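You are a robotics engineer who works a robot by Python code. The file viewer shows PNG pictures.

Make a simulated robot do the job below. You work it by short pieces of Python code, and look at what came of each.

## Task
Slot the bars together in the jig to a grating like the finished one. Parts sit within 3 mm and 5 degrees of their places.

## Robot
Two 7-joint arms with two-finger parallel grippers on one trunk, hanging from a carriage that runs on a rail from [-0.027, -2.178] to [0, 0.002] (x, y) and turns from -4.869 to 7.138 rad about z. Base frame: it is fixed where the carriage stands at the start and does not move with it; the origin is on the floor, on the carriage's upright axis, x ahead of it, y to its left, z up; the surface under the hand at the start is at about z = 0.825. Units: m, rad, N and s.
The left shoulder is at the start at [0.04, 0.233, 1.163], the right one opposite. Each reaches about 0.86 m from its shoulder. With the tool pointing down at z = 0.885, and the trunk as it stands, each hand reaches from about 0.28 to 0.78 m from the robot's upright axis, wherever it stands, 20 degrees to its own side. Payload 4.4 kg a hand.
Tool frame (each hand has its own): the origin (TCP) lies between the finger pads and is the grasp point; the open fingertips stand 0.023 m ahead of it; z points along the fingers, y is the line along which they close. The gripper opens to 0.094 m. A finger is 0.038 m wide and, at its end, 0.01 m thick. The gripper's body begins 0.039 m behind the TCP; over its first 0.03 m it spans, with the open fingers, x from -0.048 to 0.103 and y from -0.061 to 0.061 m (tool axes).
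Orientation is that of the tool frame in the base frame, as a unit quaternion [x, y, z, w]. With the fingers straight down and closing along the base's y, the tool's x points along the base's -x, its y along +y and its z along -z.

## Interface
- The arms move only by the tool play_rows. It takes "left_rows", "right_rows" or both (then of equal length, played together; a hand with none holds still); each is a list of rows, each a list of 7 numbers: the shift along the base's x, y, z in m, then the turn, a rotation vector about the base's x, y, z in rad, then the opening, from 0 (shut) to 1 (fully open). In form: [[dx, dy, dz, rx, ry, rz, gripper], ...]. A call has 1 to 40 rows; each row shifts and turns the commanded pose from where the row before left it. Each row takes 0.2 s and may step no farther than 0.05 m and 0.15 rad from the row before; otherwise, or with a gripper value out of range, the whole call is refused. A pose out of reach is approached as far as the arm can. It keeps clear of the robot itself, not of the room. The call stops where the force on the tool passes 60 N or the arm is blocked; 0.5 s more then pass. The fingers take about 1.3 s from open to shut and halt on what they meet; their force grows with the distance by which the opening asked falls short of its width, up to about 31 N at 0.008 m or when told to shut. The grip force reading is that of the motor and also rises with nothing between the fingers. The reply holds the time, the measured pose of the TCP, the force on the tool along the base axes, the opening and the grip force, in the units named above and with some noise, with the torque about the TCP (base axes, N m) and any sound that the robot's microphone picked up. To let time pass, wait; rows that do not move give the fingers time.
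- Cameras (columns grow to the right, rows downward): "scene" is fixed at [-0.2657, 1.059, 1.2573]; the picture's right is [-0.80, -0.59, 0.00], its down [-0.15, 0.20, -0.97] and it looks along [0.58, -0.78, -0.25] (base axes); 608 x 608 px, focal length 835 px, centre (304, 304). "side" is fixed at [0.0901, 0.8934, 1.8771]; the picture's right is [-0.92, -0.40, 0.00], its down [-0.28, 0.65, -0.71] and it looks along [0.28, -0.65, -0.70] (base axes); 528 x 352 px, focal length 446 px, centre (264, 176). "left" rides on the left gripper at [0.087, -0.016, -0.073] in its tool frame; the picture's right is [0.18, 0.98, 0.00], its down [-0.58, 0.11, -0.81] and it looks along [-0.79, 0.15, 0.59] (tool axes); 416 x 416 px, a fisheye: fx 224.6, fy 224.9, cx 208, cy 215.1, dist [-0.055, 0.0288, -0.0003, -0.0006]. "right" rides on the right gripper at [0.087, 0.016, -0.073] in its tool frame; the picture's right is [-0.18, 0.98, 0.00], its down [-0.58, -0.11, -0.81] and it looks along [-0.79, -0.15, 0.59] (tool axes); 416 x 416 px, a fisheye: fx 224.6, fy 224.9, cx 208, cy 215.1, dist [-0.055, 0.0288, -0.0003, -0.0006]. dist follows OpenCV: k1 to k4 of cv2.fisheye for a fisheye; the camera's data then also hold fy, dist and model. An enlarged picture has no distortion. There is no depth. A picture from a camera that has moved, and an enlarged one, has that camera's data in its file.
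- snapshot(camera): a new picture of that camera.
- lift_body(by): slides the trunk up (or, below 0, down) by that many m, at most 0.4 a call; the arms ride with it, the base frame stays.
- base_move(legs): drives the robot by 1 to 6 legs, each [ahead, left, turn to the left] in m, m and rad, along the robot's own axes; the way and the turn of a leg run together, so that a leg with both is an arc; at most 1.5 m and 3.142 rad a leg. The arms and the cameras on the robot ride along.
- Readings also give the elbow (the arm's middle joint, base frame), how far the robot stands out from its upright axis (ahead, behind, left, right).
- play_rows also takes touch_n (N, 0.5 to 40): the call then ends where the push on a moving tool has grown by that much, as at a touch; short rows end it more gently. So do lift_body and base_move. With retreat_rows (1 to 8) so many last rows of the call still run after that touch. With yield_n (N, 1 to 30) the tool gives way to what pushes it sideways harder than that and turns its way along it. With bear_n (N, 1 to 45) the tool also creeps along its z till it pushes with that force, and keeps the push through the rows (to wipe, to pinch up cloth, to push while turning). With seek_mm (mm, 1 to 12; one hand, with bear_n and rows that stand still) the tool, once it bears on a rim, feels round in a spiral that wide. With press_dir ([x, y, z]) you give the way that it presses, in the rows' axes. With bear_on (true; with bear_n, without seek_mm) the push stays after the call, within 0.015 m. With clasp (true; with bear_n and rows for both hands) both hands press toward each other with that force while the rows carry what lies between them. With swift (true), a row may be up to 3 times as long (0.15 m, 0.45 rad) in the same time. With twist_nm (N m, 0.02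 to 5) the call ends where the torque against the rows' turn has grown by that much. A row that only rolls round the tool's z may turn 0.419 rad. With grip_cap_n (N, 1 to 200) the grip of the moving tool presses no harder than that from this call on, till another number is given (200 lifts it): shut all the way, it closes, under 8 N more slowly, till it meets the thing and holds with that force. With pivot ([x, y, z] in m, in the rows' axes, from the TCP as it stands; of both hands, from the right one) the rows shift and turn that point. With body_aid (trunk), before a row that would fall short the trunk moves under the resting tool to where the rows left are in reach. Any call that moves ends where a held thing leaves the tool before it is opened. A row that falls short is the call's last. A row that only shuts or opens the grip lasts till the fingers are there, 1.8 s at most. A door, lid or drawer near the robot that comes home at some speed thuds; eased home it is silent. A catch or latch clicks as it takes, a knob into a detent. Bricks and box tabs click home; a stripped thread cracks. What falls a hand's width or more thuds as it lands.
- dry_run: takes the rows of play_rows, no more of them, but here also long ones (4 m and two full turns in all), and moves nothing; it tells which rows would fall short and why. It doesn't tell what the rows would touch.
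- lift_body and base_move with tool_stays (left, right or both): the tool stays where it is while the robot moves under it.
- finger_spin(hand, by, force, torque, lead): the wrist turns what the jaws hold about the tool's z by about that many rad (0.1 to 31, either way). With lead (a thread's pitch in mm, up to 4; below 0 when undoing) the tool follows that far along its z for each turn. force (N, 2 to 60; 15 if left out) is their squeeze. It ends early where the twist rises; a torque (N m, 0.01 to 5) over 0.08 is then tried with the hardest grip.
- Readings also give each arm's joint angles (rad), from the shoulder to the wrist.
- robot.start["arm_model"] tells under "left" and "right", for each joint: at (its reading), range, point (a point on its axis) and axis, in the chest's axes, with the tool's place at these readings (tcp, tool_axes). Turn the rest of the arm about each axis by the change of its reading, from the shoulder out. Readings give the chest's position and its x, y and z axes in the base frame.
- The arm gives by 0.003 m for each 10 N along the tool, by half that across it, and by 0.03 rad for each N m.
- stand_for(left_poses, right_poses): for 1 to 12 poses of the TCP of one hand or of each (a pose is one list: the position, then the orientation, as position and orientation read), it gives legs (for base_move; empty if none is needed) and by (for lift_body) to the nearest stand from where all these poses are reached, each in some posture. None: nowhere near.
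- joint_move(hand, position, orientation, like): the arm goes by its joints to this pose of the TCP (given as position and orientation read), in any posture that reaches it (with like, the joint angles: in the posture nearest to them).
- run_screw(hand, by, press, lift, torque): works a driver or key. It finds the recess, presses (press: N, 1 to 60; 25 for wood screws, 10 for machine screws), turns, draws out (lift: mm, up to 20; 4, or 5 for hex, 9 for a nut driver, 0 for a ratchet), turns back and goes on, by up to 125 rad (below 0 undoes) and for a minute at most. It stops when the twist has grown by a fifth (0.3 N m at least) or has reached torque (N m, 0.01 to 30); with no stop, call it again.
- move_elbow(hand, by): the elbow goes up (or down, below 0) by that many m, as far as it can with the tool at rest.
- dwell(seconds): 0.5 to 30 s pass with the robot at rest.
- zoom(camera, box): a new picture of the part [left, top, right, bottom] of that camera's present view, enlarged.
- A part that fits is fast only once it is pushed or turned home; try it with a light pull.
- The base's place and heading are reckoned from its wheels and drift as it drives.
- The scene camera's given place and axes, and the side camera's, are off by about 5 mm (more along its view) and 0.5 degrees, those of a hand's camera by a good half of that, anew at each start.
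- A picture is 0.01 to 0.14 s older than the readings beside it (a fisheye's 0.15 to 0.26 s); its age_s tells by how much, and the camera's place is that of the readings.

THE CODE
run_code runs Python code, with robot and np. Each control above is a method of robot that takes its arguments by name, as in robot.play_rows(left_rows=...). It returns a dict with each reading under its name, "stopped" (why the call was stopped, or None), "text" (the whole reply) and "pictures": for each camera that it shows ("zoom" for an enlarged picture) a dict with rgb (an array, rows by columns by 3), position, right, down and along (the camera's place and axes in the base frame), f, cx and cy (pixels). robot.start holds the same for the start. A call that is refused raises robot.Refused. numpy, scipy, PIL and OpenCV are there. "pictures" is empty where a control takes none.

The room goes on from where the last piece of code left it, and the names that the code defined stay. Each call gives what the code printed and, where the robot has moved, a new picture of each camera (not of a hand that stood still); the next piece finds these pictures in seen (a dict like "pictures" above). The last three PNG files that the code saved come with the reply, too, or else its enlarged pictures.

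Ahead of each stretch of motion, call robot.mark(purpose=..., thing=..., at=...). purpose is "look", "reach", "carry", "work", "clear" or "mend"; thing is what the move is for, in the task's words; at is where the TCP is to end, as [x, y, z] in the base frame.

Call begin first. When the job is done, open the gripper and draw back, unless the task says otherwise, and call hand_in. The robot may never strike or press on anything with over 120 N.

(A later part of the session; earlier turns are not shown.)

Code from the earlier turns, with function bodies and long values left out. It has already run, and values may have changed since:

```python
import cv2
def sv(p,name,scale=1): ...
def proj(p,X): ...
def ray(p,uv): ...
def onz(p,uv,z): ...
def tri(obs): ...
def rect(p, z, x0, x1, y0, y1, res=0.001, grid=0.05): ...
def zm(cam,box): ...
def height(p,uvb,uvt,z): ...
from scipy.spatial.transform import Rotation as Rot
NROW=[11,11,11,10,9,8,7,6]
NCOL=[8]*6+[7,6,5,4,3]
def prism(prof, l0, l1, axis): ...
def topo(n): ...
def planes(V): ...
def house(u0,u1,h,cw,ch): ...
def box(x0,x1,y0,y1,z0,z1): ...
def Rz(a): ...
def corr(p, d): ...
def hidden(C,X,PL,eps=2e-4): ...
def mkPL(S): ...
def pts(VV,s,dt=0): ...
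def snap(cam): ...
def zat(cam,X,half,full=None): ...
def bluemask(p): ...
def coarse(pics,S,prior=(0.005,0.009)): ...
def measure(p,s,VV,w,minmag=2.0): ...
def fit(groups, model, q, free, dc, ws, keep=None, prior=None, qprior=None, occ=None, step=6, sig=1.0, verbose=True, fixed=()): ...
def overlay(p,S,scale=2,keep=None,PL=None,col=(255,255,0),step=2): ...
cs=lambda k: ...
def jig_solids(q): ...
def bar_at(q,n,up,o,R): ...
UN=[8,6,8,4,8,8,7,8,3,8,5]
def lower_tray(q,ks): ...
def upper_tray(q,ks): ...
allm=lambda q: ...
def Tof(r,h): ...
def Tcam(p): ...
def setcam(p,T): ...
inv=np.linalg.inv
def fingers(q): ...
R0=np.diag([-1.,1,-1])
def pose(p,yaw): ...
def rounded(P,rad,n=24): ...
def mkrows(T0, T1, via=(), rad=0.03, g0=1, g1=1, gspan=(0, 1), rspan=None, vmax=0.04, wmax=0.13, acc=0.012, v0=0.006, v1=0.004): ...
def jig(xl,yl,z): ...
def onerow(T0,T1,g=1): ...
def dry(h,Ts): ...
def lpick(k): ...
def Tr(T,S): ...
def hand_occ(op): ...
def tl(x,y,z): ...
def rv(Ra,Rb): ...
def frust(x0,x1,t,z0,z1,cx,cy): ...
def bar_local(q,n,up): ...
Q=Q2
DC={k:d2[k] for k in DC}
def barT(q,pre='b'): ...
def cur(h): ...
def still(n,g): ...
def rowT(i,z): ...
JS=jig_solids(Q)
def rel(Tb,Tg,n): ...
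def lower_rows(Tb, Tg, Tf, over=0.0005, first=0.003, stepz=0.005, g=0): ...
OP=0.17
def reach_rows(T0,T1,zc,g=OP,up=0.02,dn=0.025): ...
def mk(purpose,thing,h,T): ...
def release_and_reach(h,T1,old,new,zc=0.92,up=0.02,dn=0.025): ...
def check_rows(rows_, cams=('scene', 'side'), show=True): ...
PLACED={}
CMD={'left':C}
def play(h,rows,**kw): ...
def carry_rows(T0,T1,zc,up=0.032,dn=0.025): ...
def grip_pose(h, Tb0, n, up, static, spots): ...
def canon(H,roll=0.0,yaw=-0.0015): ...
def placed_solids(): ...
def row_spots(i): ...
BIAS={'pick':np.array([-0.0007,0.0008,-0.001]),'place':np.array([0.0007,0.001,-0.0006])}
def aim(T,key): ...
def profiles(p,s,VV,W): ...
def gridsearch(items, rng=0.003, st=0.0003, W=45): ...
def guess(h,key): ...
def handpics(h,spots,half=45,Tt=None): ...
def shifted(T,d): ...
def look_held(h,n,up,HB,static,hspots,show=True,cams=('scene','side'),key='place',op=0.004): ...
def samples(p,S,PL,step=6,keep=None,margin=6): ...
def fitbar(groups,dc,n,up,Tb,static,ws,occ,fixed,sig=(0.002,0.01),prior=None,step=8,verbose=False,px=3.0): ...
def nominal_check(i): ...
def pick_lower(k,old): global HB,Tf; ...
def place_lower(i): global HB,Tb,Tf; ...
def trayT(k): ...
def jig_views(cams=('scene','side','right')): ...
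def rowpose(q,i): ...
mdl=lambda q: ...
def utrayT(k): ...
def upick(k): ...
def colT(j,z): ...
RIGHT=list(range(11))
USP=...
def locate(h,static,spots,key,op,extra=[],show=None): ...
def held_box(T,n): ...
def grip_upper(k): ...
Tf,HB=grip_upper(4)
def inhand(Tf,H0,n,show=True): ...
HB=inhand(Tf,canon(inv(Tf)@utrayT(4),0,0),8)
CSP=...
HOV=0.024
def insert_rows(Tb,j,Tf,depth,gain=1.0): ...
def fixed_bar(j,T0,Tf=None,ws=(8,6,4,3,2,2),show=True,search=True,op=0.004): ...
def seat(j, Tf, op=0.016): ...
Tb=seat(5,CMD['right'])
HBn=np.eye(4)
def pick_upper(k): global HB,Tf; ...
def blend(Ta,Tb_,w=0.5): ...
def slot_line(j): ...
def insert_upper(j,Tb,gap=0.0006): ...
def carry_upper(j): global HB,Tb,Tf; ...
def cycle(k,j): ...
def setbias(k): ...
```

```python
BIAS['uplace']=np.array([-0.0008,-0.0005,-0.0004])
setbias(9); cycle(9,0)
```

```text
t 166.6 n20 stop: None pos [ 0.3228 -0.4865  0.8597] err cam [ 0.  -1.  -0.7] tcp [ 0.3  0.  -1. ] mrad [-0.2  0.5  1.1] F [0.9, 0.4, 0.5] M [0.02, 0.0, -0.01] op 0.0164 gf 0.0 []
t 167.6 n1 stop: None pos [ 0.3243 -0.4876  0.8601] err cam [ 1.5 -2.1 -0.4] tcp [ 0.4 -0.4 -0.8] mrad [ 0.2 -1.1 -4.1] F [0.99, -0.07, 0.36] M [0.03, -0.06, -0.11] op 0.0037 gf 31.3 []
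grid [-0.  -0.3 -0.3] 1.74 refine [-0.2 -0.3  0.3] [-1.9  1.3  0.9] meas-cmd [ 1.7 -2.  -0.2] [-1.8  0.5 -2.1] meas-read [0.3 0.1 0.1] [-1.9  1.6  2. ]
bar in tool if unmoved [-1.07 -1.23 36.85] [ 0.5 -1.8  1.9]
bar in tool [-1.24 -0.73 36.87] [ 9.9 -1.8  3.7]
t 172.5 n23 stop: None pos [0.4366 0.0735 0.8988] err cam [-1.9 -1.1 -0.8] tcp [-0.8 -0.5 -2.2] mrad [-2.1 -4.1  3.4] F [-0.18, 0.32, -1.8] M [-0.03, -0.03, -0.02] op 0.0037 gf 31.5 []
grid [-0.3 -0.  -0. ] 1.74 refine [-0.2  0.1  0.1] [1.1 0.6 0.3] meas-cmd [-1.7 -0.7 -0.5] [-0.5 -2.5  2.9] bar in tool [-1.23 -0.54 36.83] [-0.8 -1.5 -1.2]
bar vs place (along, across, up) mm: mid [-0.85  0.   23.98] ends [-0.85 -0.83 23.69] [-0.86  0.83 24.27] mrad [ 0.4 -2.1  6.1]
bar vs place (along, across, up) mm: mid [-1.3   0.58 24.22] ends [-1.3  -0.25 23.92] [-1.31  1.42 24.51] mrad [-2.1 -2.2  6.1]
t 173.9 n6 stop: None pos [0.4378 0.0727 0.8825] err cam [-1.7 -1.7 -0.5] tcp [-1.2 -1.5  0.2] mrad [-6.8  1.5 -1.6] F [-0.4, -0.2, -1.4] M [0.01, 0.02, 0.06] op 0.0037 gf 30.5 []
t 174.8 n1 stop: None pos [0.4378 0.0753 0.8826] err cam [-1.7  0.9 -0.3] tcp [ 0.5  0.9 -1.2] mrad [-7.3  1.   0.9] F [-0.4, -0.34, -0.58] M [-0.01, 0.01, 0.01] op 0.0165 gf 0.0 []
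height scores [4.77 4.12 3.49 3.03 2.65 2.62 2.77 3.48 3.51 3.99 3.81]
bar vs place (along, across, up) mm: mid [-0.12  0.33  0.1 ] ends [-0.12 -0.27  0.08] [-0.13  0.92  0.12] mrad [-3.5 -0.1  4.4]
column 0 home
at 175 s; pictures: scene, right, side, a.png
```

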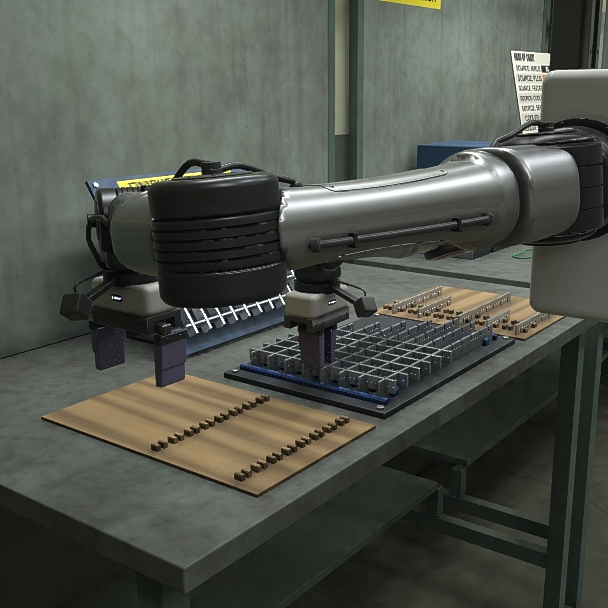

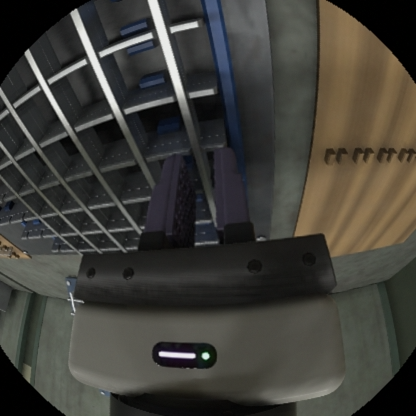

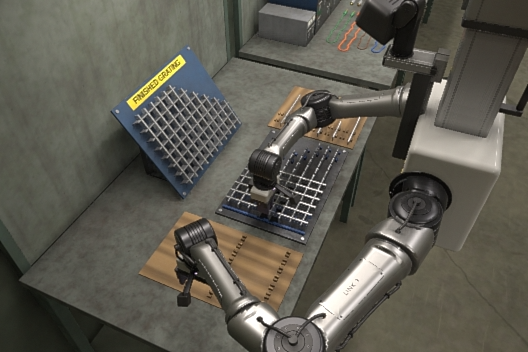

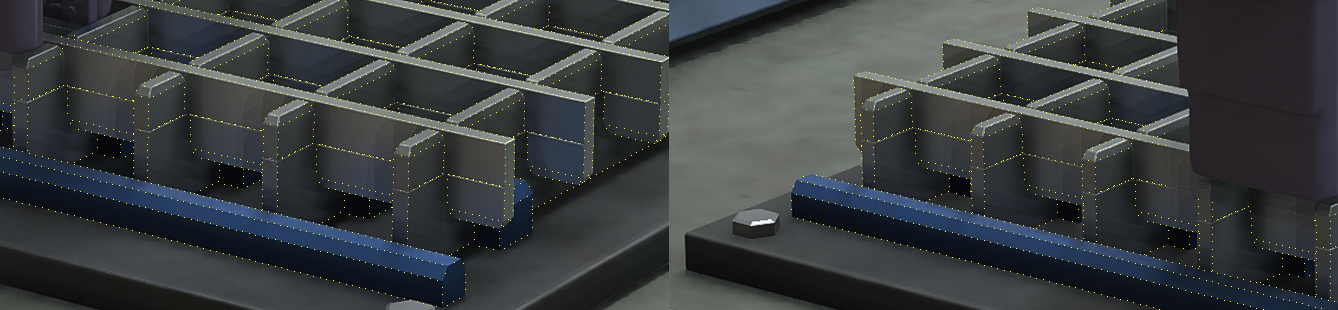

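```python
def carry_upper(j):
    global Tb,Tf,HB
    h='right'; n=NCOL[j]; mk('carry','cross bar with %d slots'%n,h,colT(j,0.008)@inv(HB))
    T1=aim(colT(j,HOV)@inv(HB),'uplace'); T1[:3,:3]=Rz(-0.003)@T1[:3,:3]
    r=play(h,np.vstack([carry_rows(CMD[h],T1,0.935,up=0.03,dn=0.018),still(2,0)])); assert not r['stopped']
    Tb1,Tf=look_held(h,n,1,HB,JS+placed_solids(),CSP,key='uplace',cams=('side','scene'),show=False); rel(Tb1,colT(j,0),n)
    Tb2=fixed_bar(j,Tb1,Tf,ws=(4,3,2,2),search=True)
    assert np.linalg.norm((Tb2-Tb1)[:3,3])<0.0012
    Tb=blend(Tb1,Tb2); HB=inv(Tf)@Tb
BIAS['uplace']=np.array([-0.0008,0.0,-0.0002])
setbias(6); cycle(6,6)
```

```text
t 179.3 n20 stop: None pos [ 0.4099 -0.4714  0.8598] err cam [-0.7 -2.2 -0.6] tcp [-0.2  0.  -1.4] mrad [ 3.1 -4.6  0.2] F [-0.1, 0.4, -0.3] M [0.0, 0.01, -0.02] op 0.0165 gf 0.1 []
t 180.0 n1 stop: None pos [ 0.4114 -0.4707  0.8609] err cam [ 0.8 -1.4  0.5] tcp [ 0.2  0.2 -1.3] mrad [ 3.6 -4.9 -2.3] F [0.96, -0.11, 0.24] M [-0.01, -0.07, -0.09] op 0.0037 gf 31.2 []
grid [-0.3  0.3 -0.3] 1.84 refine [-0.2 -0.  -0.2] [-2.2 -1.5  0.3] meas-cmd [ 0.8 -0.9 -0.4] [ 0.5 -5.2 -1.4] meas-read [-0.1  0.5 -0.9] [-3.1 -0.3  0.9]
bar in tool if unmoved [ 0.11 -1.28 36.74] [-5.2  0.6  2.6]
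bar in tool [ 0.08 -0.76 36.73] [17.   0.6  2.8]
t 184.3 n21 stop: None pos [ 0.4193 -0.1308  0.8985] err cam [-1.2 -1.1 -0.7] tcp [ 0.2  1.3 -2. ] mrad [-5.1  1.   7.3] F [-0.24, 0.01, -1.78] M [0.0, -0.01, 0.0] op 0.0034 gf 30.5 []
grid [-0.   1.8 -0.6] 1.66 refine [-0.  -0.2  0.2] [-0.1  3.1  0.5] meas-cmd [-1.   1.2 -0.8] [-3.9  3.8  6. ] bar in tool [-0.37 -0.54 36.58] [ 2.8  0.2 -1.3]
bar vs place (along, across, up) mm: mid [ 0.13  1.25 23.53] ends [ 0.14  0.27 23.94] [ 0.13  2.23 23.13] mrad [-6.8  3.4  8.3]
bar vs place (along, across, up) mm: mid [ 0.36  0.88 23.42] ends [ 0.36 -0.22 23.81] [ 0.35  1.97 23.03] mrad [-11.3   3.2   9.2]
t 185.8 n6 stop: None pos [ 0.4186 -0.1294  0.8833] err cam [-1.3  1.3 -0. ] tcp [ 0.3  0.9 -0.7] mrad [-0.8 -1.1  3. ] F [0.7, 0.3, 0.1] M [0.03, -0.07, 0.14] op 0.0034 gf 30.8 []
t 186.6 n1 stop: None pos [ 0.4179 -0.1311  0.8811] err cam [-2.  -0.4 -2.3] tcp [ 0.8  0.9 -1.8] mrad [-1.3 -0.8  4. ] F [-0.33, 0.43, 0.24] M [0.0, -0.01, -0.03] op 0.0164 gf 0.0 []
height scores [5.39 4.8  4.   3.43 3.11 3.16 3.41 3.61 3.7  4.19 4.  ]
bar vs place (along, across, up) mm: mid [ 0.14 -0.09 -0.16] ends [ 0.14 -0.82 -0.07] [ 0.13  0.63 -0.24] mrad [-3.   0.7  6.1]
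column 6 home
at 187 s; pictures: scene, right, side, a.png
```

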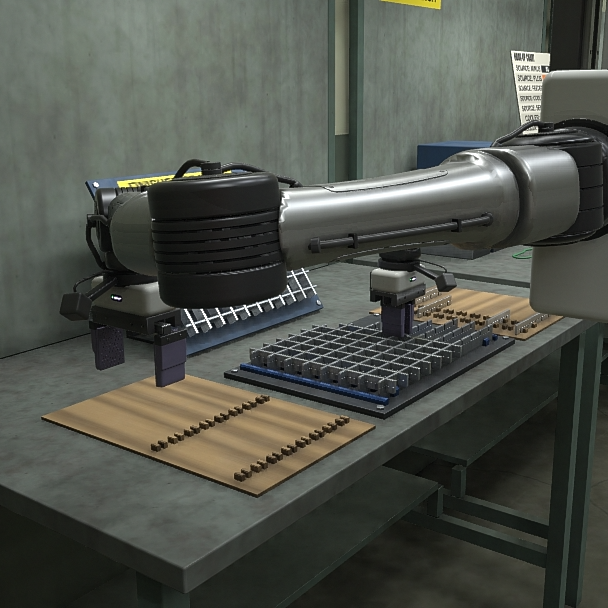

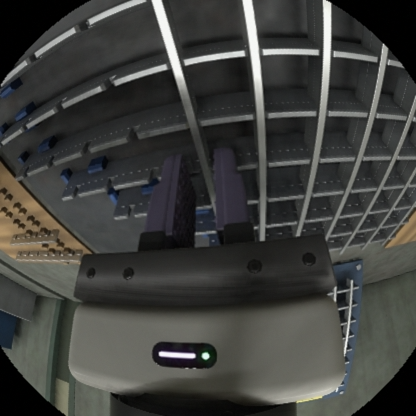

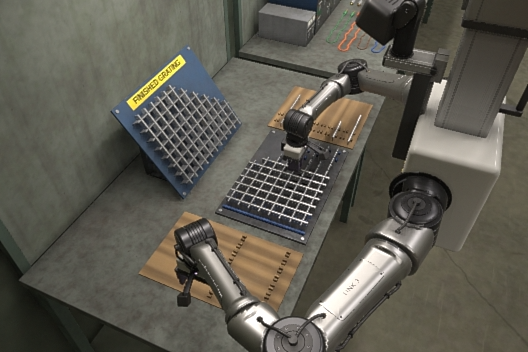

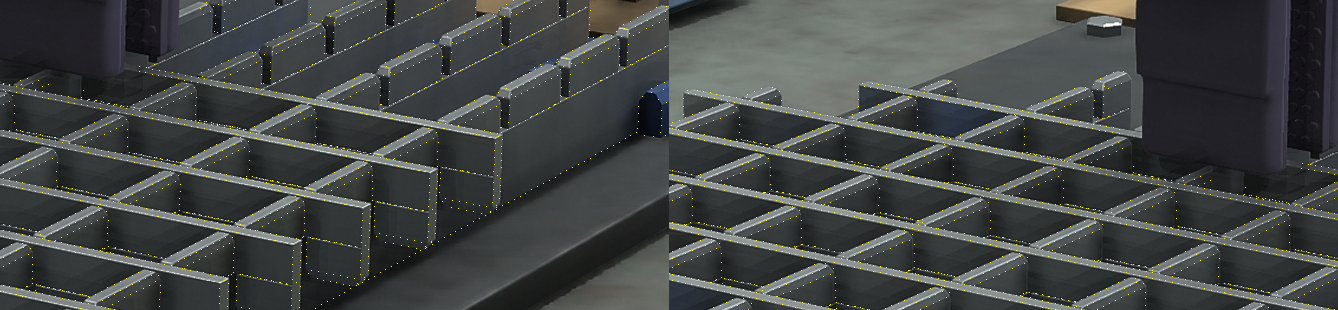

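```python
BIAS['uplace']=np.array([-0.0007,0.0004,-0.0003])
setbias(1); cycle(1,7)
```

```text
t 190.7 n18 stop: None pos [ 0.5566 -0.4532  0.8606] err cam [-0.2  0.6  0.2] tcp [ 0.2  1.9 -0.9] mrad [ 3.5 -4.6  3.4] F [0.0, -0.3, 0.2] M [-0.01, 0.03, -0.02] op 0.0164 gf 0.1 []
t 191.4 n1 stop: None pos [ 0.5568 -0.4532  0.8608] err cam [-0.1  0.6  0.4] tcp [ 0.3  1.9 -0.8] mrad [ 3.4 -4.8  3.3] F [0.34, -0.01, 0.45] M [-0.06, 0.0, -0.01] op 0.0035 gf 30.7 []
grid [ 0.3  0.3 -0. ] 1.99 refine [ 0.1 -0.  -0. ] [-0.3  1.2 -1. ] meas-cmd [ 0.6 -0.1  0.1] [ 2.3 -2.4  1.5] meas-read [ 0.7 -0.7 -0.3] [-1.1  2.4 -1.8]
bar in tool if unmoved [ 0.98 -0.35 37.16] [-2.4  2.3  5.5]
bar in tool [ 1.16 -0.37 37.24] [-10.7   2.2   1.9]
t 195.7 n21 stop: None pos [ 0.4029 -0.1628  0.8991] err cam [-1.1  1.5 -0.8] tcp [ 1.1  1.3 -0.1] mrad [-2.1 -0.3  3.2] F [-0.35, 0.19, -1.51] M [0.02, -0.01, -0.01] op 0.0035 gf 30.8 []
grid [ 0.9  0.3 -0. ] 1.66 refine [ 0.2  0.1 -0.1] [-0.8  5.4 -0.8] meas-cmd [ 0.2  1.2 -0.6] [-2.4  5.2  1.6] bar in tool [ 1.09 -0.46 37.2 ] [-2.1 -0.2 -0.7]
bar vs place (along, across, up) mm: mid [ 0.8   0.64 23.78] ends [ 0.8   0.31 24.06] [ 0.8   0.98 23.49] mrad [-0.3  2.8  3.3]
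bar vs place (along, across, up) mm: mid [ 0.85  0.54 23.75] ends [ 0.85  0.07 24.02] [ 0.85  1.01 23.48] mrad [-4.3  2.7  4.6]
t 197.1 n6 stop: None pos [ 0.4015 -0.1643  0.8834] err cam [-1.4  0.5  0.3] tcp [0.7 2.4 0.6] mrad [-3.9  4.2  7.2] F [0.6, 0.4, 0.1] M [-0.01, 0.04, 0.03] op 0.0035 gf 30.7 []
t 198.3 n1 stop: None pos [ 0.4029 -0.1635  0.8832] err cam [0.  1.3 0.1] tcp [0.7 2.4 0.6] mrad [-3.   5.1 -0.4] F [0.42, 0.12, -0.23] M [0.01, 0.01, 0.01] op 0.0162 gf 0.1 []
height scores [5.48 4.98 3.95 3.26 2.95 3.17 3.39 3.74 3.81 4.38 4.02]
bar vs place (along, across, up) mm: mid [-0.19  0.64  0.13] ends [-0.19  0.06  0.14] [-0.19  1.23  0.12] mrad [-0.3  0.1  5.7]
column 7 home
at 198 s; pictures: scene, right, side, a.png
```

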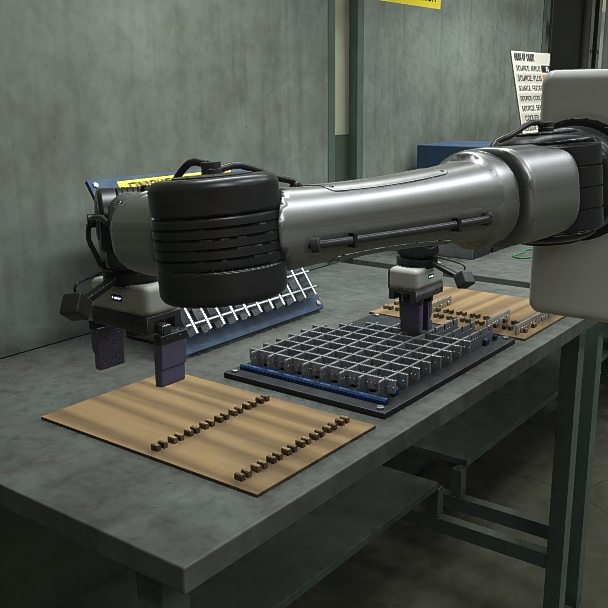

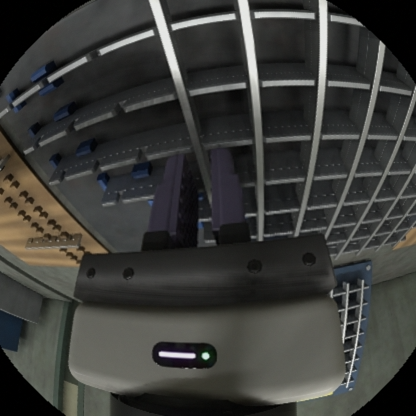

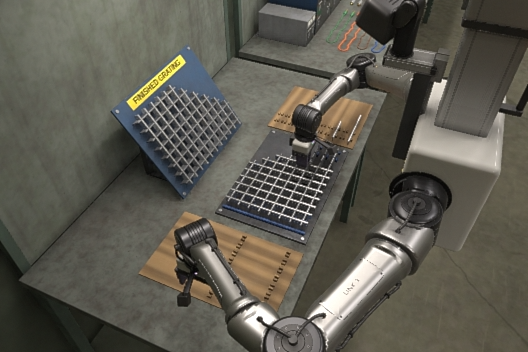

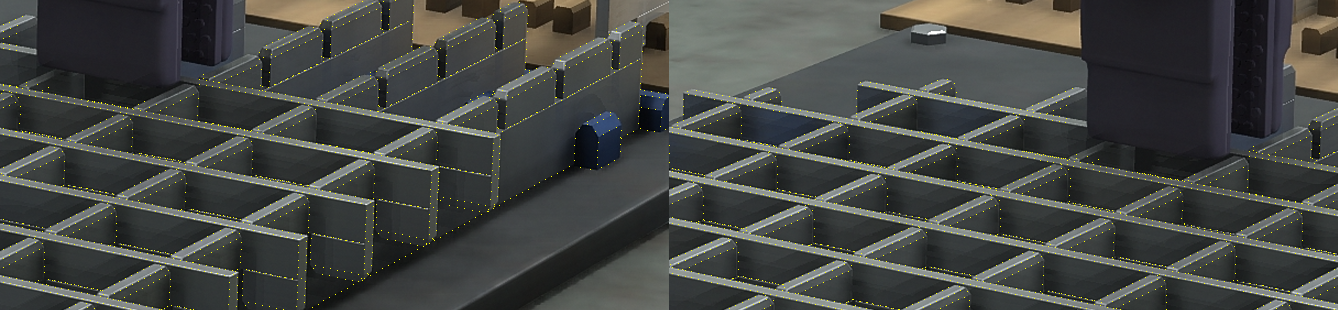

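```python
def pick_upper(k):
    global HB,Tf
    h='right'; n=UN[k]; T1=utrayT(k)@inv(HBn); mk('reach','cross bar with %d slots'%n,h,T1)
    r=play(h,reach_rows(CMD[h],aim(T1,'upick'),0.92,up=0.008,dn=0.02)); assert not r['stopped'] and np.linalg.norm(r['right_force'])<4
    r=play(h,still(1,0)); assert 0.002<r['right_opening']<0.006
    RIGHT.remove(k); g=guess(h,'upick')
    try:
        Tf=locate(h,upper_tray(Q,RIGHT)+JS+placed_solids(),USP+[tl(-.11,.09,.03),tl(-.11,-.09,.03)],'upick',0.004,extra=held_box(utrayT(k),n))
        Tf=blend(Tf,g,0.4) if np.linalg.norm((Tf-g)[:3,3])<0.002 else g
    except Exception as e: print('no fit',e); Tf=g
    H=inv(Tf)@utrayT(k); print('bar in tool if unmoved',np.round(H[:3,3]*1e3,2),np.round(rv(H,R0)*1e3,1))
    H0=canon(H,0,0.002); H0[1,3]=-0.00055; HB=inhand(Tf,H0,n,show=False)
    w=rv(HB,R0); HB[:3,:3]=Rot.from_rotvec([0,w[1],0.004]).as_matrix()@R0; HB[1,3]=-0.00055
    assert abs(HB[0,3])<0.003 and 0.0345<HB[2,3]<0.0392
BIAS['uplace']=np.array([-0.0002,0.0008,-0.0004])
setbias(10); BIAS['upick'][0]=0.0016; cycle(10,8)
```

```text
t 202.4 n18 stop: None pos [ 0.2938 -0.4354  0.8578] err cam [-1.1 -1.5 -2.6] tcp [-1.1  0.6 -3. ] mrad [-2.1 -2.7  0.1] F [0.5, 0.4, -0.2] M [0.02, 0.03, -0.01] op 0.0162 gf 0.0 []
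t 203.1 n1 stop: None pos [ 0.2962 -0.4348  0.8596] err cam [ 1.2 -0.8 -0.8] tcp [ 0.  -0.1 -1.2] mrad [ 2.1 -5.5 -1.9] F [0.93, -0.01, -0.11] M [-0.07, -0.06, -0.1] op 0.0034 gf 31.3 []
grid [-0.9 -0.6  0.3] 1.70 refine [ 0.4  0.4 -0.5] [-0.4  0.8  0.3] meas-cmd [ 1.  -1.2 -0.6] [ 1.1 -3.3 -1.2] meas-read [-0.3 -0.3  0.2] [-0.9  2.2  0.7]
bar in tool if unmoved [-0.03 -0.96 36.6 ] [-3.6  1.3  2.7]
bar in tool [ 0.15 -0.69 36.6 ] [7.5 1.3 2.5]
t 207.2 n20 stop: None pos [ 0.3856 -0.1978  0.8983] err cam [ 0.4  0.6 -1. ] tcp [ 1.7  1.8 -1. ] mrad [-3.  -4.   7.8] F [0.13, -0.29, -1.41] M [-0.03, 0.02, -0.01] op 0.0034 gf 30.7 []
grid [0.3 0.6 0.6] 1.60 refine [-0.  -0.3  0.2] [ 0.5  2.2 -0.3] meas-cmd [0.3 1.  0.2] [-1.8 -0.7  5.5] bar in tool [-0.24 -0.68 37.29] [-1.9 -2.5 -1.5]
bar vs place (along, across, up) mm: mid [ 0.93 -0.03 23.89] ends [ 0.94 -0.71 23.51] [ 0.93  0.65 24.28] mrad [ 0.2 -4.5  8. ]
bar vs place (along, across, up) mm: mid [ 0.67  0.58 24.08] ends [ 0.68 -0.2  23.65] [ 0.67  1.37 24.5 ] mrad [-2.2 -5.   9.2]
t 208.7 n6 stop: None pos [ 0.3843 -0.1982  0.8836] err cam [-0.   0.4  1.3] tcp [ 0.8  1.5 -0.1] mrad [ 1.6 -4.9  5.4] F [0.9, 0.8, -0.8] M [-0.01, -0.17, 0.02] op 0.0034 gf 31.2 []
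t 209.8 n1 stop: None pos [ 0.3827 -0.1983  0.8822] err cam [-1.7  0.3 -0.1] tcp [-0.   1.  -1.9] mrad [-8.3  4.2  5.3] F [0.44, 0.64, 0.52] M [0.02, 0.0, -0.01] op 0.0162 gf 0.0 []
height scores [5.47 5.16 4.   3.13 2.93 2.99 3.56 4.01 4.17 4.93 4.64]
bar vs place (along, across, up) mm: mid [-0.24  0.35  0.05] ends [-0.23 -0.52  0.15] [-0.24  1.23 -0.05] mrad [-1.9  1.1 10.3]
column 8 home
at 210 s; pictures: scene, right, side, a.png
```

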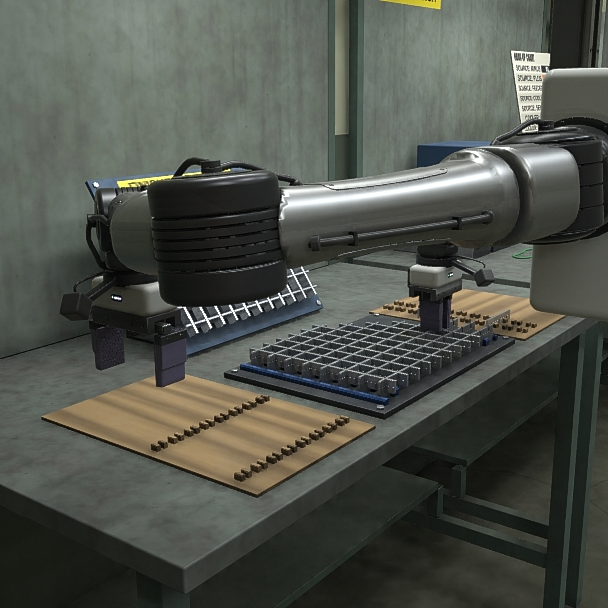

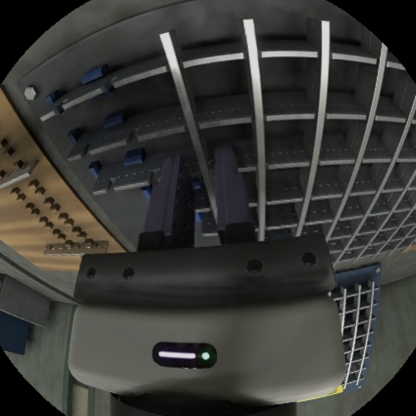

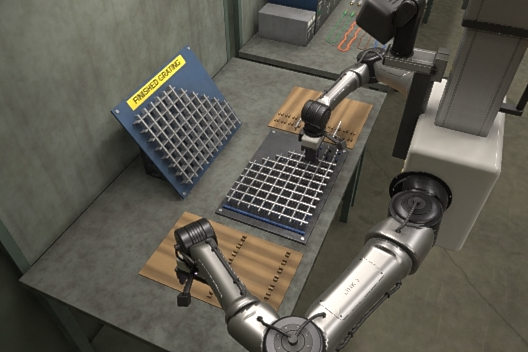

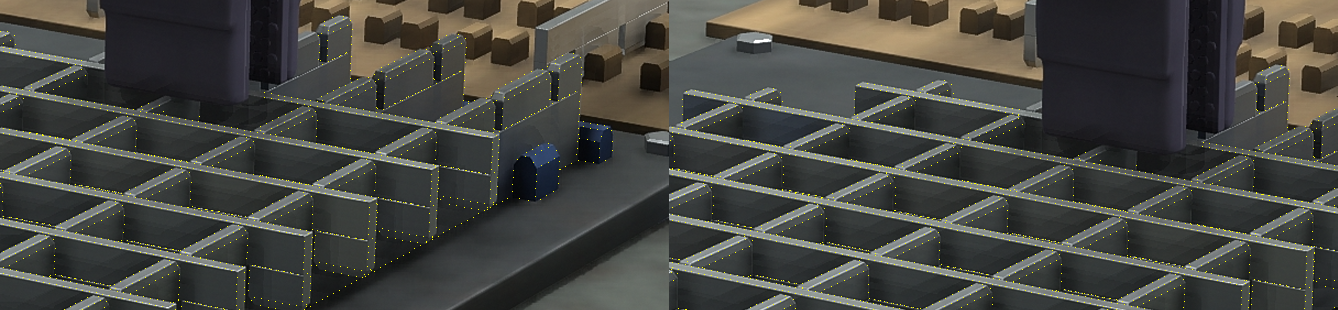

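```python
BIAS['uplace']=np.array([0.0002,0.001,-0.0002])
setbias(3); cycle(3,9)
```

```text
t 213.7 n17 stop: None pos [ 0.5007 -0.4211  0.8617] err cam [ 2.  -1.9  1.3] tcp [ 3.   0.3 -1. ] mrad [-4.5 -4.4  3.3] F [-0.7, -0.1, 0.8] M [-0.02, 0.0, -0.02] op 0.0162 gf 0.0 []
t 214.4 n1 stop: None pos [ 0.5005 -0.4208  0.8618] err cam [ 1.8 -1.6  1.4] tcp [ 2.8  0.6 -0.8] mrad [-4.4 -4.7  3.3] F [-0.19, -0.36, 0.27] M [-0.02, 0.01, -0.02] op 0.0033 gf 31.0 []
grid [-0.9  0.6  0.3] 1.62 refine [ 0.3 -0.2  0. ] [-0.1 -0.2 -0. ] meas-cmd [ 0.7 -0.8  0.8] [-3.5 -3.7  2.4] meas-read [-1.1  0.7 -0.6] [ 1.   0.9 -0.9]
bar in tool if unmoved [-0.13 -0.49 37.8 ] [-3.7 -3.4  6.5]
bar in tool [-0.15 -0.36 37.83] [-5.1 -3.4 -0.6]
t 218.5 n20 stop: None pos [ 0.3662 -0.2318  0.899 ] err cam [-1.1  0.6 -1.4] tcp [ 2.2  1.8 -2. ] mrad [-5.4  4.2  3.9] F [-0.27, 0.38, -0.66] M [-0.01, -0.01, 0.01] op 0.0033 gf 31.1 []
grid [ 0.6  0.6 -0.3] 1.62 refine [ 0.1 -0.1 -0. ] [-1.1  3.2 -1.2] meas-cmd [ 0.4  1.4 -1. ] [-5.2  6.4  1.7] bar in tool [-0.38 -0.43 38.22] [-3.8 -6.9 -1.3]
bar vs place (along, across, up) mm: mid [ 0.14  0.29 22.82] ends [ 0.14  0.02 23.01] [ 0.14  0.56 22.63] mrad [-1.4  2.8  4. ]
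bar vs place (along, across, up) mm: mid [ 0.28  0.22 22.79] ends [ 0.29 -0.21 22.94] [ 0.28  0.65 22.65] mrad [-4.6  2.1  6.3]
t 220.0 n6 stop: None pos [ 0.3659 -0.2314  0.8803] err cam [-0.9  1.1 -3.2] tcp [ 2.   2.2 -1.3] mrad [-0.7  5.1  4.3] F [-0.5, 1.0, 0.1] M [0.05, -0.02, 0.05] op 0.0033 gf 31.2 []
t 220.8 n1 stop: None pos [ 0.3673 -0.2327  0.8828] err cam [ 0.5 -0.1 -0.7] tcp [ 0.4  0.8 -1.2] mrad [-0.7  6.4  3.6] F [0.18, 0.97, -0.44] M [-0.01, 0.04, -0.03] op 0.0163 gf 0.1 []
height scores [5.28 5.01 3.75 3.08 2.76 2.95 3.14 3.87 3.88 5.06 4.38]
bar vs place (along, across, up) mm: mid [0.21 0.62 0.07] ends [0.21 0.27 0.16] [ 0.21  0.97 -0.03] mrad [-1.3  1.4  5.1]
column 9 home
at 221 s; pictures: scene, right, side, a.png
```

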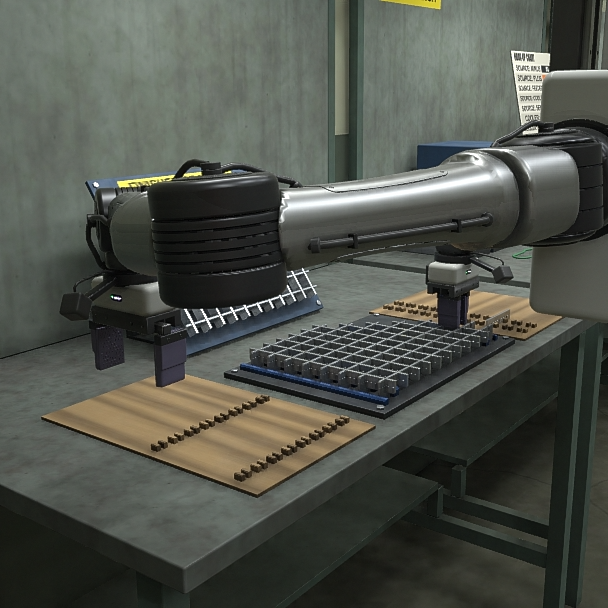

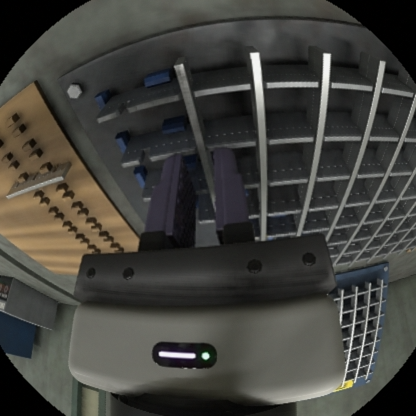

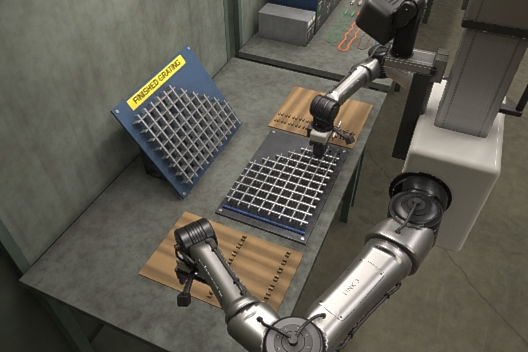

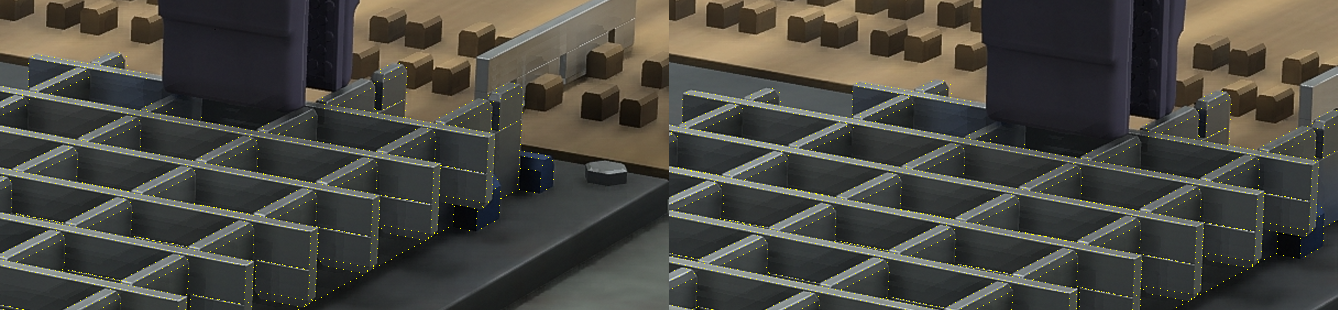

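```python
BIAS['uplace']=np.array([0.0003,0.0012,-0.0005])
setbias(8); BIAS['upick'][0]=0.0014; cycle(8,10)
```

```text
t 224.5 n17 stop: None pos [ 0.3537 -0.4022  0.859 ] err cam [ 0.1 -1.4 -1.5] tcp [ 0.3  1.  -2.9] mrad [-0.3 -3.9  1.6] F [0.6, -0.2, -0.5] M [0.02, 0.02, 0.02] op 0.0163 gf 0.0 []
t 225.3 n1 stop: None pos [ 0.3548 -0.403   0.8586] err cam [ 1.2 -2.2 -1.8] tcp [-0.1  0.8 -2.3] mrad [-1.  -5.6 -1.4] F [0.27, -0.02, -0.34] M [0.02, -0.01, -0.04] op 0.003 gf 30.9 []
no fit need at least one array to concatenate
bar in tool if unmoved [-0.52 -0.58 36.33] [-4.2 -0.7  3. ]
bar in tool [-0.11 -0.43 36.32] [ 8.6 -0.8 -4.6]
t 229.5 n20 stop: None pos [ 0.3486 -0.2674  0.8977] err cam [-1.2 -1.  -1.4] tcp [ 1.4 -1.  -1.7] mrad [1.5 1.6 3.7] F [0.16, 0.12, -0.35] M [0.0, -0.02, 0.02] op 0.003 gf 31.0 []
grid [ 0.3 -0.  -0. ] 1.69 refine [ 0.  -0.1 -0. ] [ 1.   2.8 -0.6] meas-cmd [ 0.1  0.2 -0.9] [2.1 4.  2.2] bar in tool [-0.02 -0.57 35.94] [ 1.  -2.5  0.3]
bar vs place (along, across, up) mm: mid [-0.48 -0.92 24.  ] ends [-0.48 -1.06 24.12] [-0.48 -0.77 23.88] mrad [1.1 2.3 2.9]
bar vs place (along, across, up) mm: mid [-0.68 -0.46 24.17] ends [-0.68 -0.67 24.32] [-0.68 -0.25 24.02] mrad [0.4 2.9 4.1]
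t 231.0 n6 stop: None pos [ 0.3483 -0.2666  0.8826] err cam [-2.  -1.  -0.7] tcp [ 1.4  0.8 -1.5] mrad [-3.9  1.4  7.9] F [-0.9, 0.7, -0.1] M [0.04, 0.0, 0.03] op 0.003 gf 31.4 []
t 231.8 n1 stop: None pos [ 0.3479 -0.2661  0.8826] err cam [-2.3 -0.5 -0.8] tcp [ 0.2  0.1 -2. ] mrad [-3.1 -0.5  2.6] F [-0.06, 0.68, 0.31] M [0.03, 0.02, -0.01] op 0.0161 gf 0.1 []
height scores [5.26 5.29 3.85 3.29 3.43 3.44 3.62 3.92 3.77 4.92 4.5 ]
bar vs place (along, across, up) mm: mid [-0.27  0.74  0.71] ends [-0.26  0.02  0.2 ] [-0.28  1.47  1.23] mrad [ -0.5 -10.2  14.2]
column 10 NOT home
Traceback (most recent call last):
  File "code65", line 2, in <module>
    setbias(8); BIAS['upick'][0]=0.0014; cycle(8,10)
                                         ~~~~~^^^^^^
  File "code57", line 13, in cycle
    pick_upper(k); carry_upper(j); insert_upper(j,Tb); assert ('c',j) in PLACED
                                                              ^^^^^^^^^^^^^^^^^
AssertionError
at 232 s; pictures: scene, right, side, a.png
```

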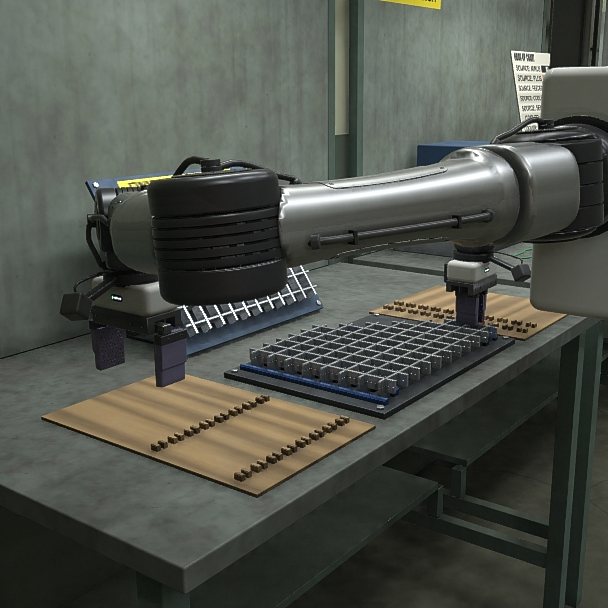

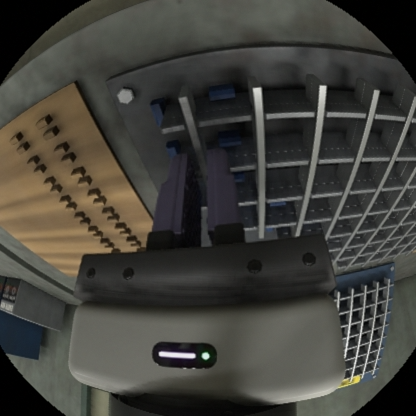

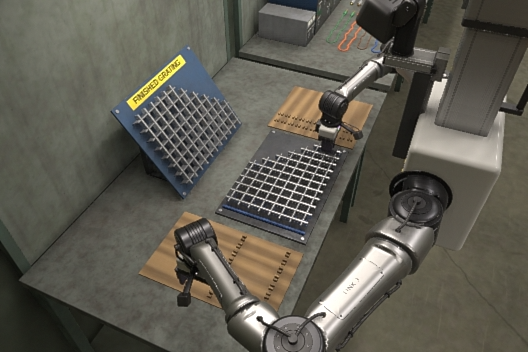

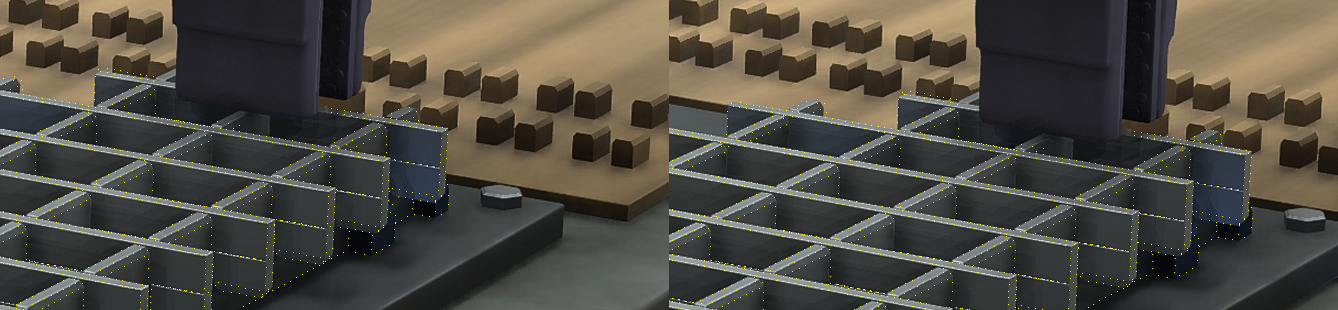

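```python
T=fixed_bar(10,colT(10,0),CMD['right'],ws=(3,2,2),search=False,op=0.016,show=False)
f=corr(snap('scene'),DC['scene']); z=zat('scene',colT(10,0.015)[:3,3],40,f); S=Tr(T,bar_local(Q,3,1))
occ=mkPL(Tr(CMD['right'],hand_occ(0.016))+JS+placed_solids())
sv(np.vstack([cv2.resize(z['rgb'],None,fx=2,fy=2,interpolation=cv2.INTER_CUBIC)[440:800],overlay(corr(z,DC['scene']),S,2,PL=mkPL(S)+occ,step=4)[440:800]]),'a.png')
```

```text
bar vs place (along, across, up) mm: mid [-0.14  0.05  0.  ] ends [-0.13 -0.6   0.11] [-0.14  0.71 -0.11] mrad [-1.3  2.1 12.8]
at 232 s; pictures: a.png
```

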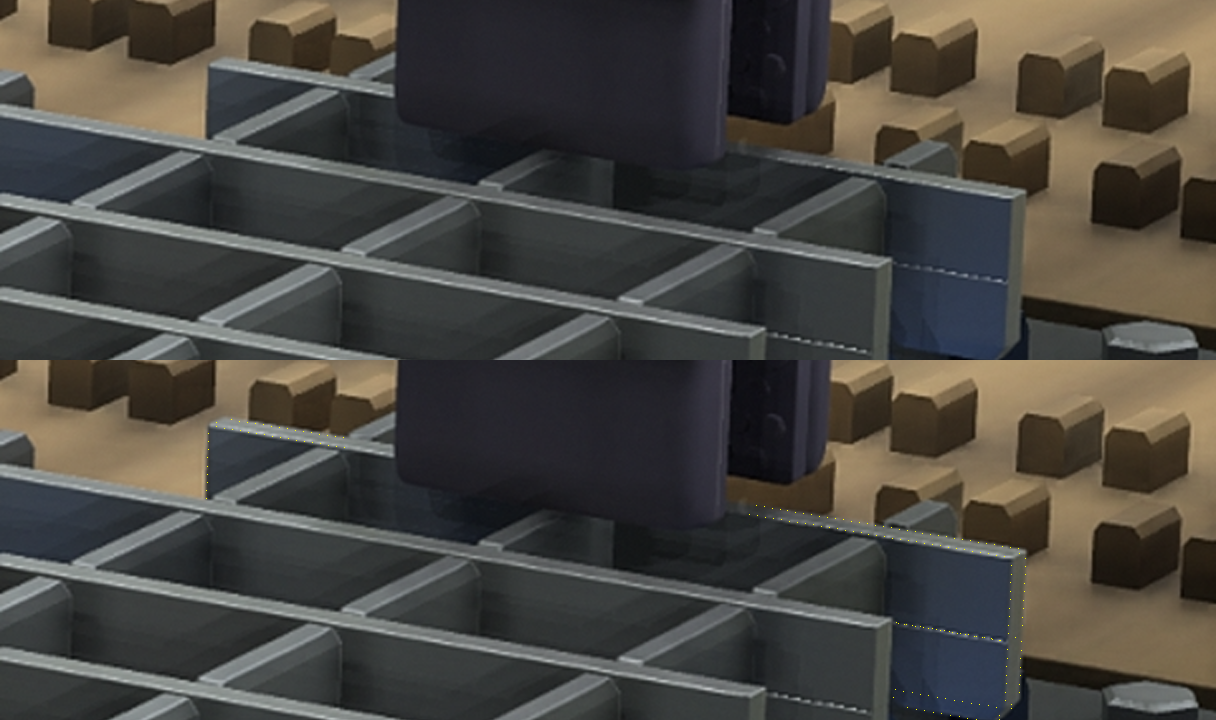

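```python
PLACED[('c',10)]=T
h='right'; T0=CMD[h]; T1=T0.copy(); T1[:3,3]=[0.39,-0.42,1.02]
mk('clear','cross bar with 3 slots',h,T1)
r=play(h,mkrows(T0,T1,via=[np.r_[T0[:2,3],0.96]],rad=[(0.055,0.07)],g0=OP,g1=1,gspan=(0.3,0.9)))
G3=jig_views(('scene','side'))
keys=[('r',i) for i in range(8)]+[('c',j) for j in range(11)]
nom=lambda k_: rowT(k_[1],0) if k_[0]=='r' else colT(k_[1],0)
LOC={k_:bar_local(Q,NROW[k_[1]] if k_[0]=='r' else NCOL[k_[1]],k_[0]=='c') for k_ in keys}
nm=lambda k_:'%s%d_'%k_
mdl=lambda q: JS+sum([Tr(PLACED[k_]@barT(q,nm(k_)),LOC[k_]) for k_ in keys],[])
qa={nm(k_)+a:0. for k_ in keys for a in ('x','y','z','rx','ry','rz')}
qa,_=fit(G3,mdl,qa,list(qa),{c:DC[c] for c in G3},[4,3,2],qprior={k_:(0,0.008 if k_[-2]=='r' else 0.0015) for k_ in qa},fixed=('scene','side'),step=8,sig=1.5,verbose=False)
for k_ in keys:
    E=inv(nom(k_))@PLACED[k_]@barT(qa,nm(k_)); print(k_,'mm',np.round(E[:3,3]*1e3,1),'deg',np.round(np.degrees(Rot.from_matrix(E[:3,:3]).as_rotvec()),2))
sv(zm('side',[205,115,385,250]),'a.png',1.8); sv(zm('scene',[230,230,520,520])['rgb'][150:420],'b.png',2)
```

```text
t 234.0 n9 stop: None pos [ 0.3871 -0.4218  1.019 ] err cam [-2.9 -1.8 -1. ] tcp [-1.3 -0.6 -1.8] mrad [1.9 5.1 4.2] F [-0.3, -0.7, 0.6] M [0.01, -0.02, 0.01] op 0.0939 gf 0.0 []
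('r', 0) mm [ 0.6  0.7 -0.2] deg [ 0.82  0.02 -0.  ]
('r', 1) mm [ 0.6  0.5 -0.2] deg [ 0.2   0.01 -0.  ]
('r', 2) mm [ 0.   0.4 -0.2] deg [ 0.2   0.01 -0.04]
('r', 3) mm [ 0.2  0.6 -0.2] deg [ 0.39  0.01 -0.03]
('r', 4) mm [-0.3 -0.1 -0.2] deg [ 0.18  0.01 -0.01]
('r', 5) mm [ 0.   0.1 -0.2] deg [ 0.22  0.02 -0.13]
('r', 6) mm [-0.4 -0.1 -0.2] deg [0.25 0.02 0.  ]
('r', 7) mm [-0.2  0.4 -0.2] deg [0.16 0.02 0.04]
('c', 0) mm [ 0.1 -0.   0. ] deg [-1.03 -0.01  0.23]
('c', 1) mm [-0.1  0.2  0.1] deg [-0.92 -0.01  0.24]
('c', 2) mm [-0.1  0.3  0.2] deg [-0.83 -0.01  0.3 ]
('c', 3) mm [-0.3  0.6  0.2] deg [-0.4   0.01  0.24]
('c', 4) mm [-0.1  0.2  0.1] deg [-1.1  -0.01  0.27]
('c', 5) mm [ 0.2 -0.1  0. ] deg [-1.38 -0.05  0.37]
('c', 6) mm [ 0.2 -0.2 -0.1] deg [-1.09 -0.01  0.41]
('c', 7) mm [-0.1  0.4  0.1] deg [-0.47  0.02  0.27]
('c', 8) mm [-0.3  0.5  0.1] deg [-0.33  0.06  0.57]
('c', 9) mm [0.2 0.7 0.1] deg [-0.16  0.1   0.25]
('c', 10) mm [-0.2  0.2  0.1] deg [-0.25  0.06  0.78]
at 234 s; pictures: scene, right, side, a.png, b.png
```

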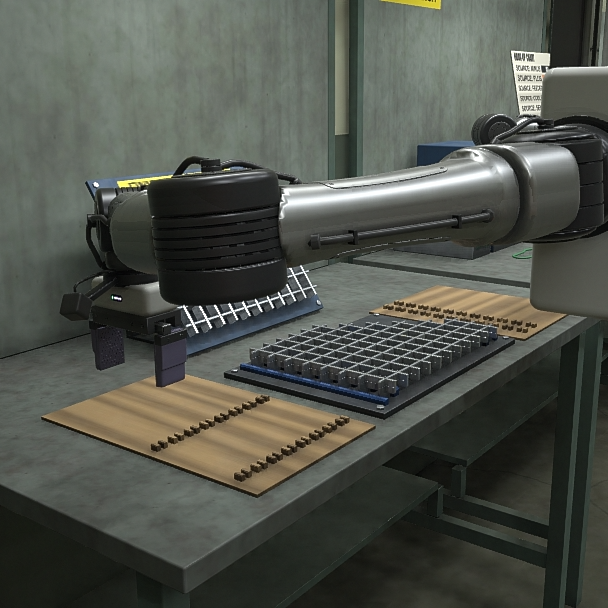

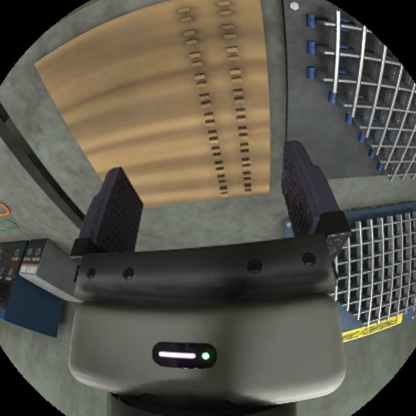

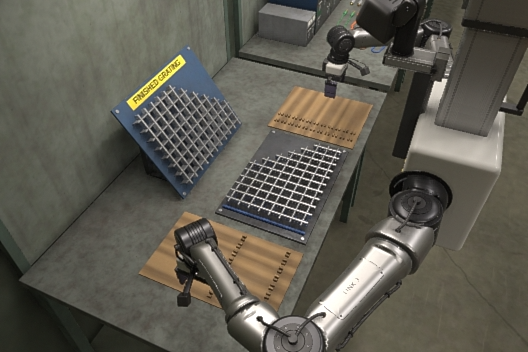

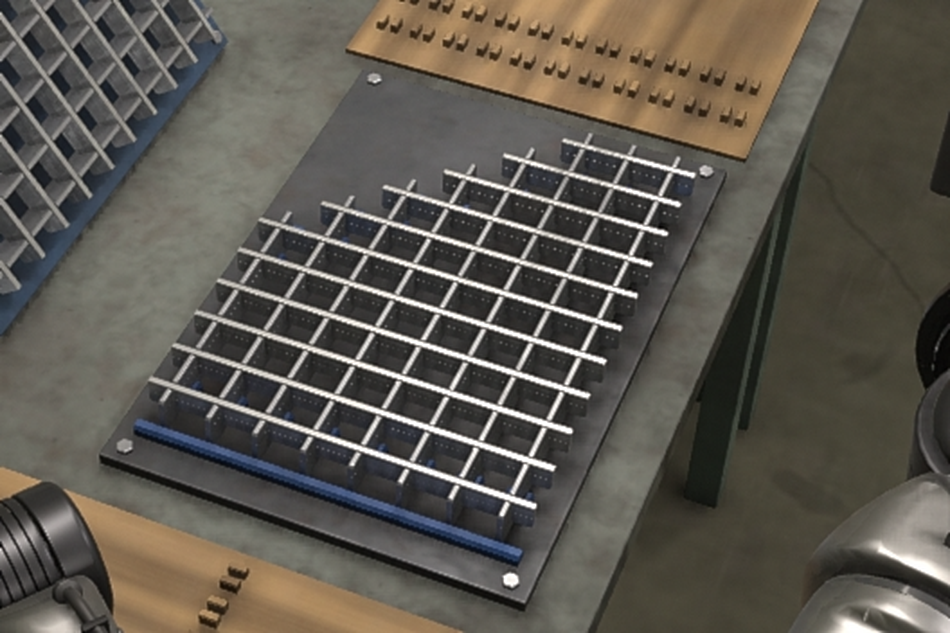

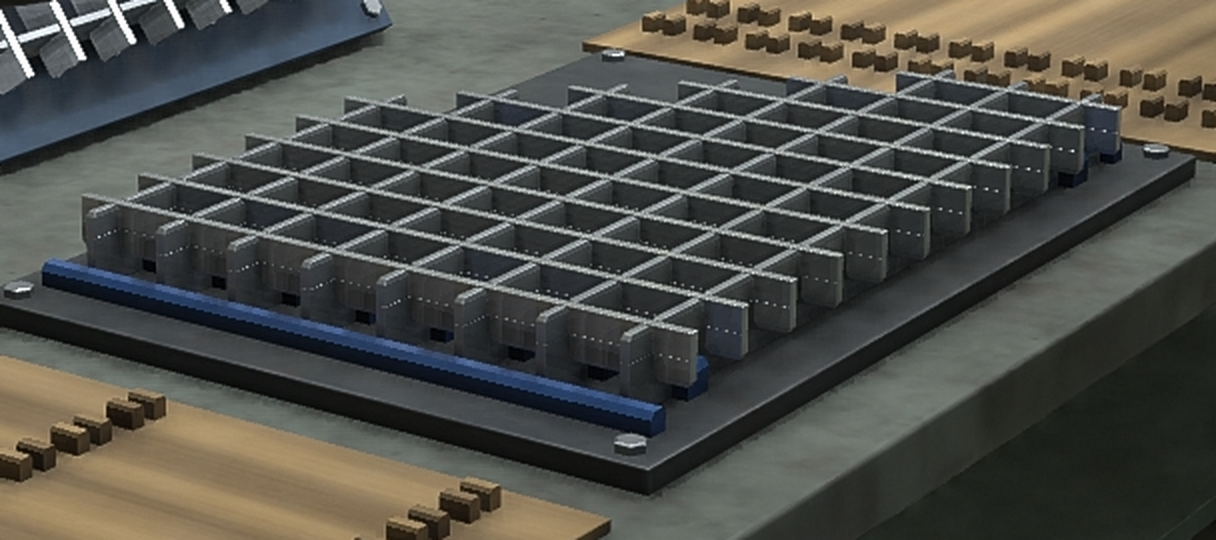

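Request:
hand_in()

```text
Handed in.
```

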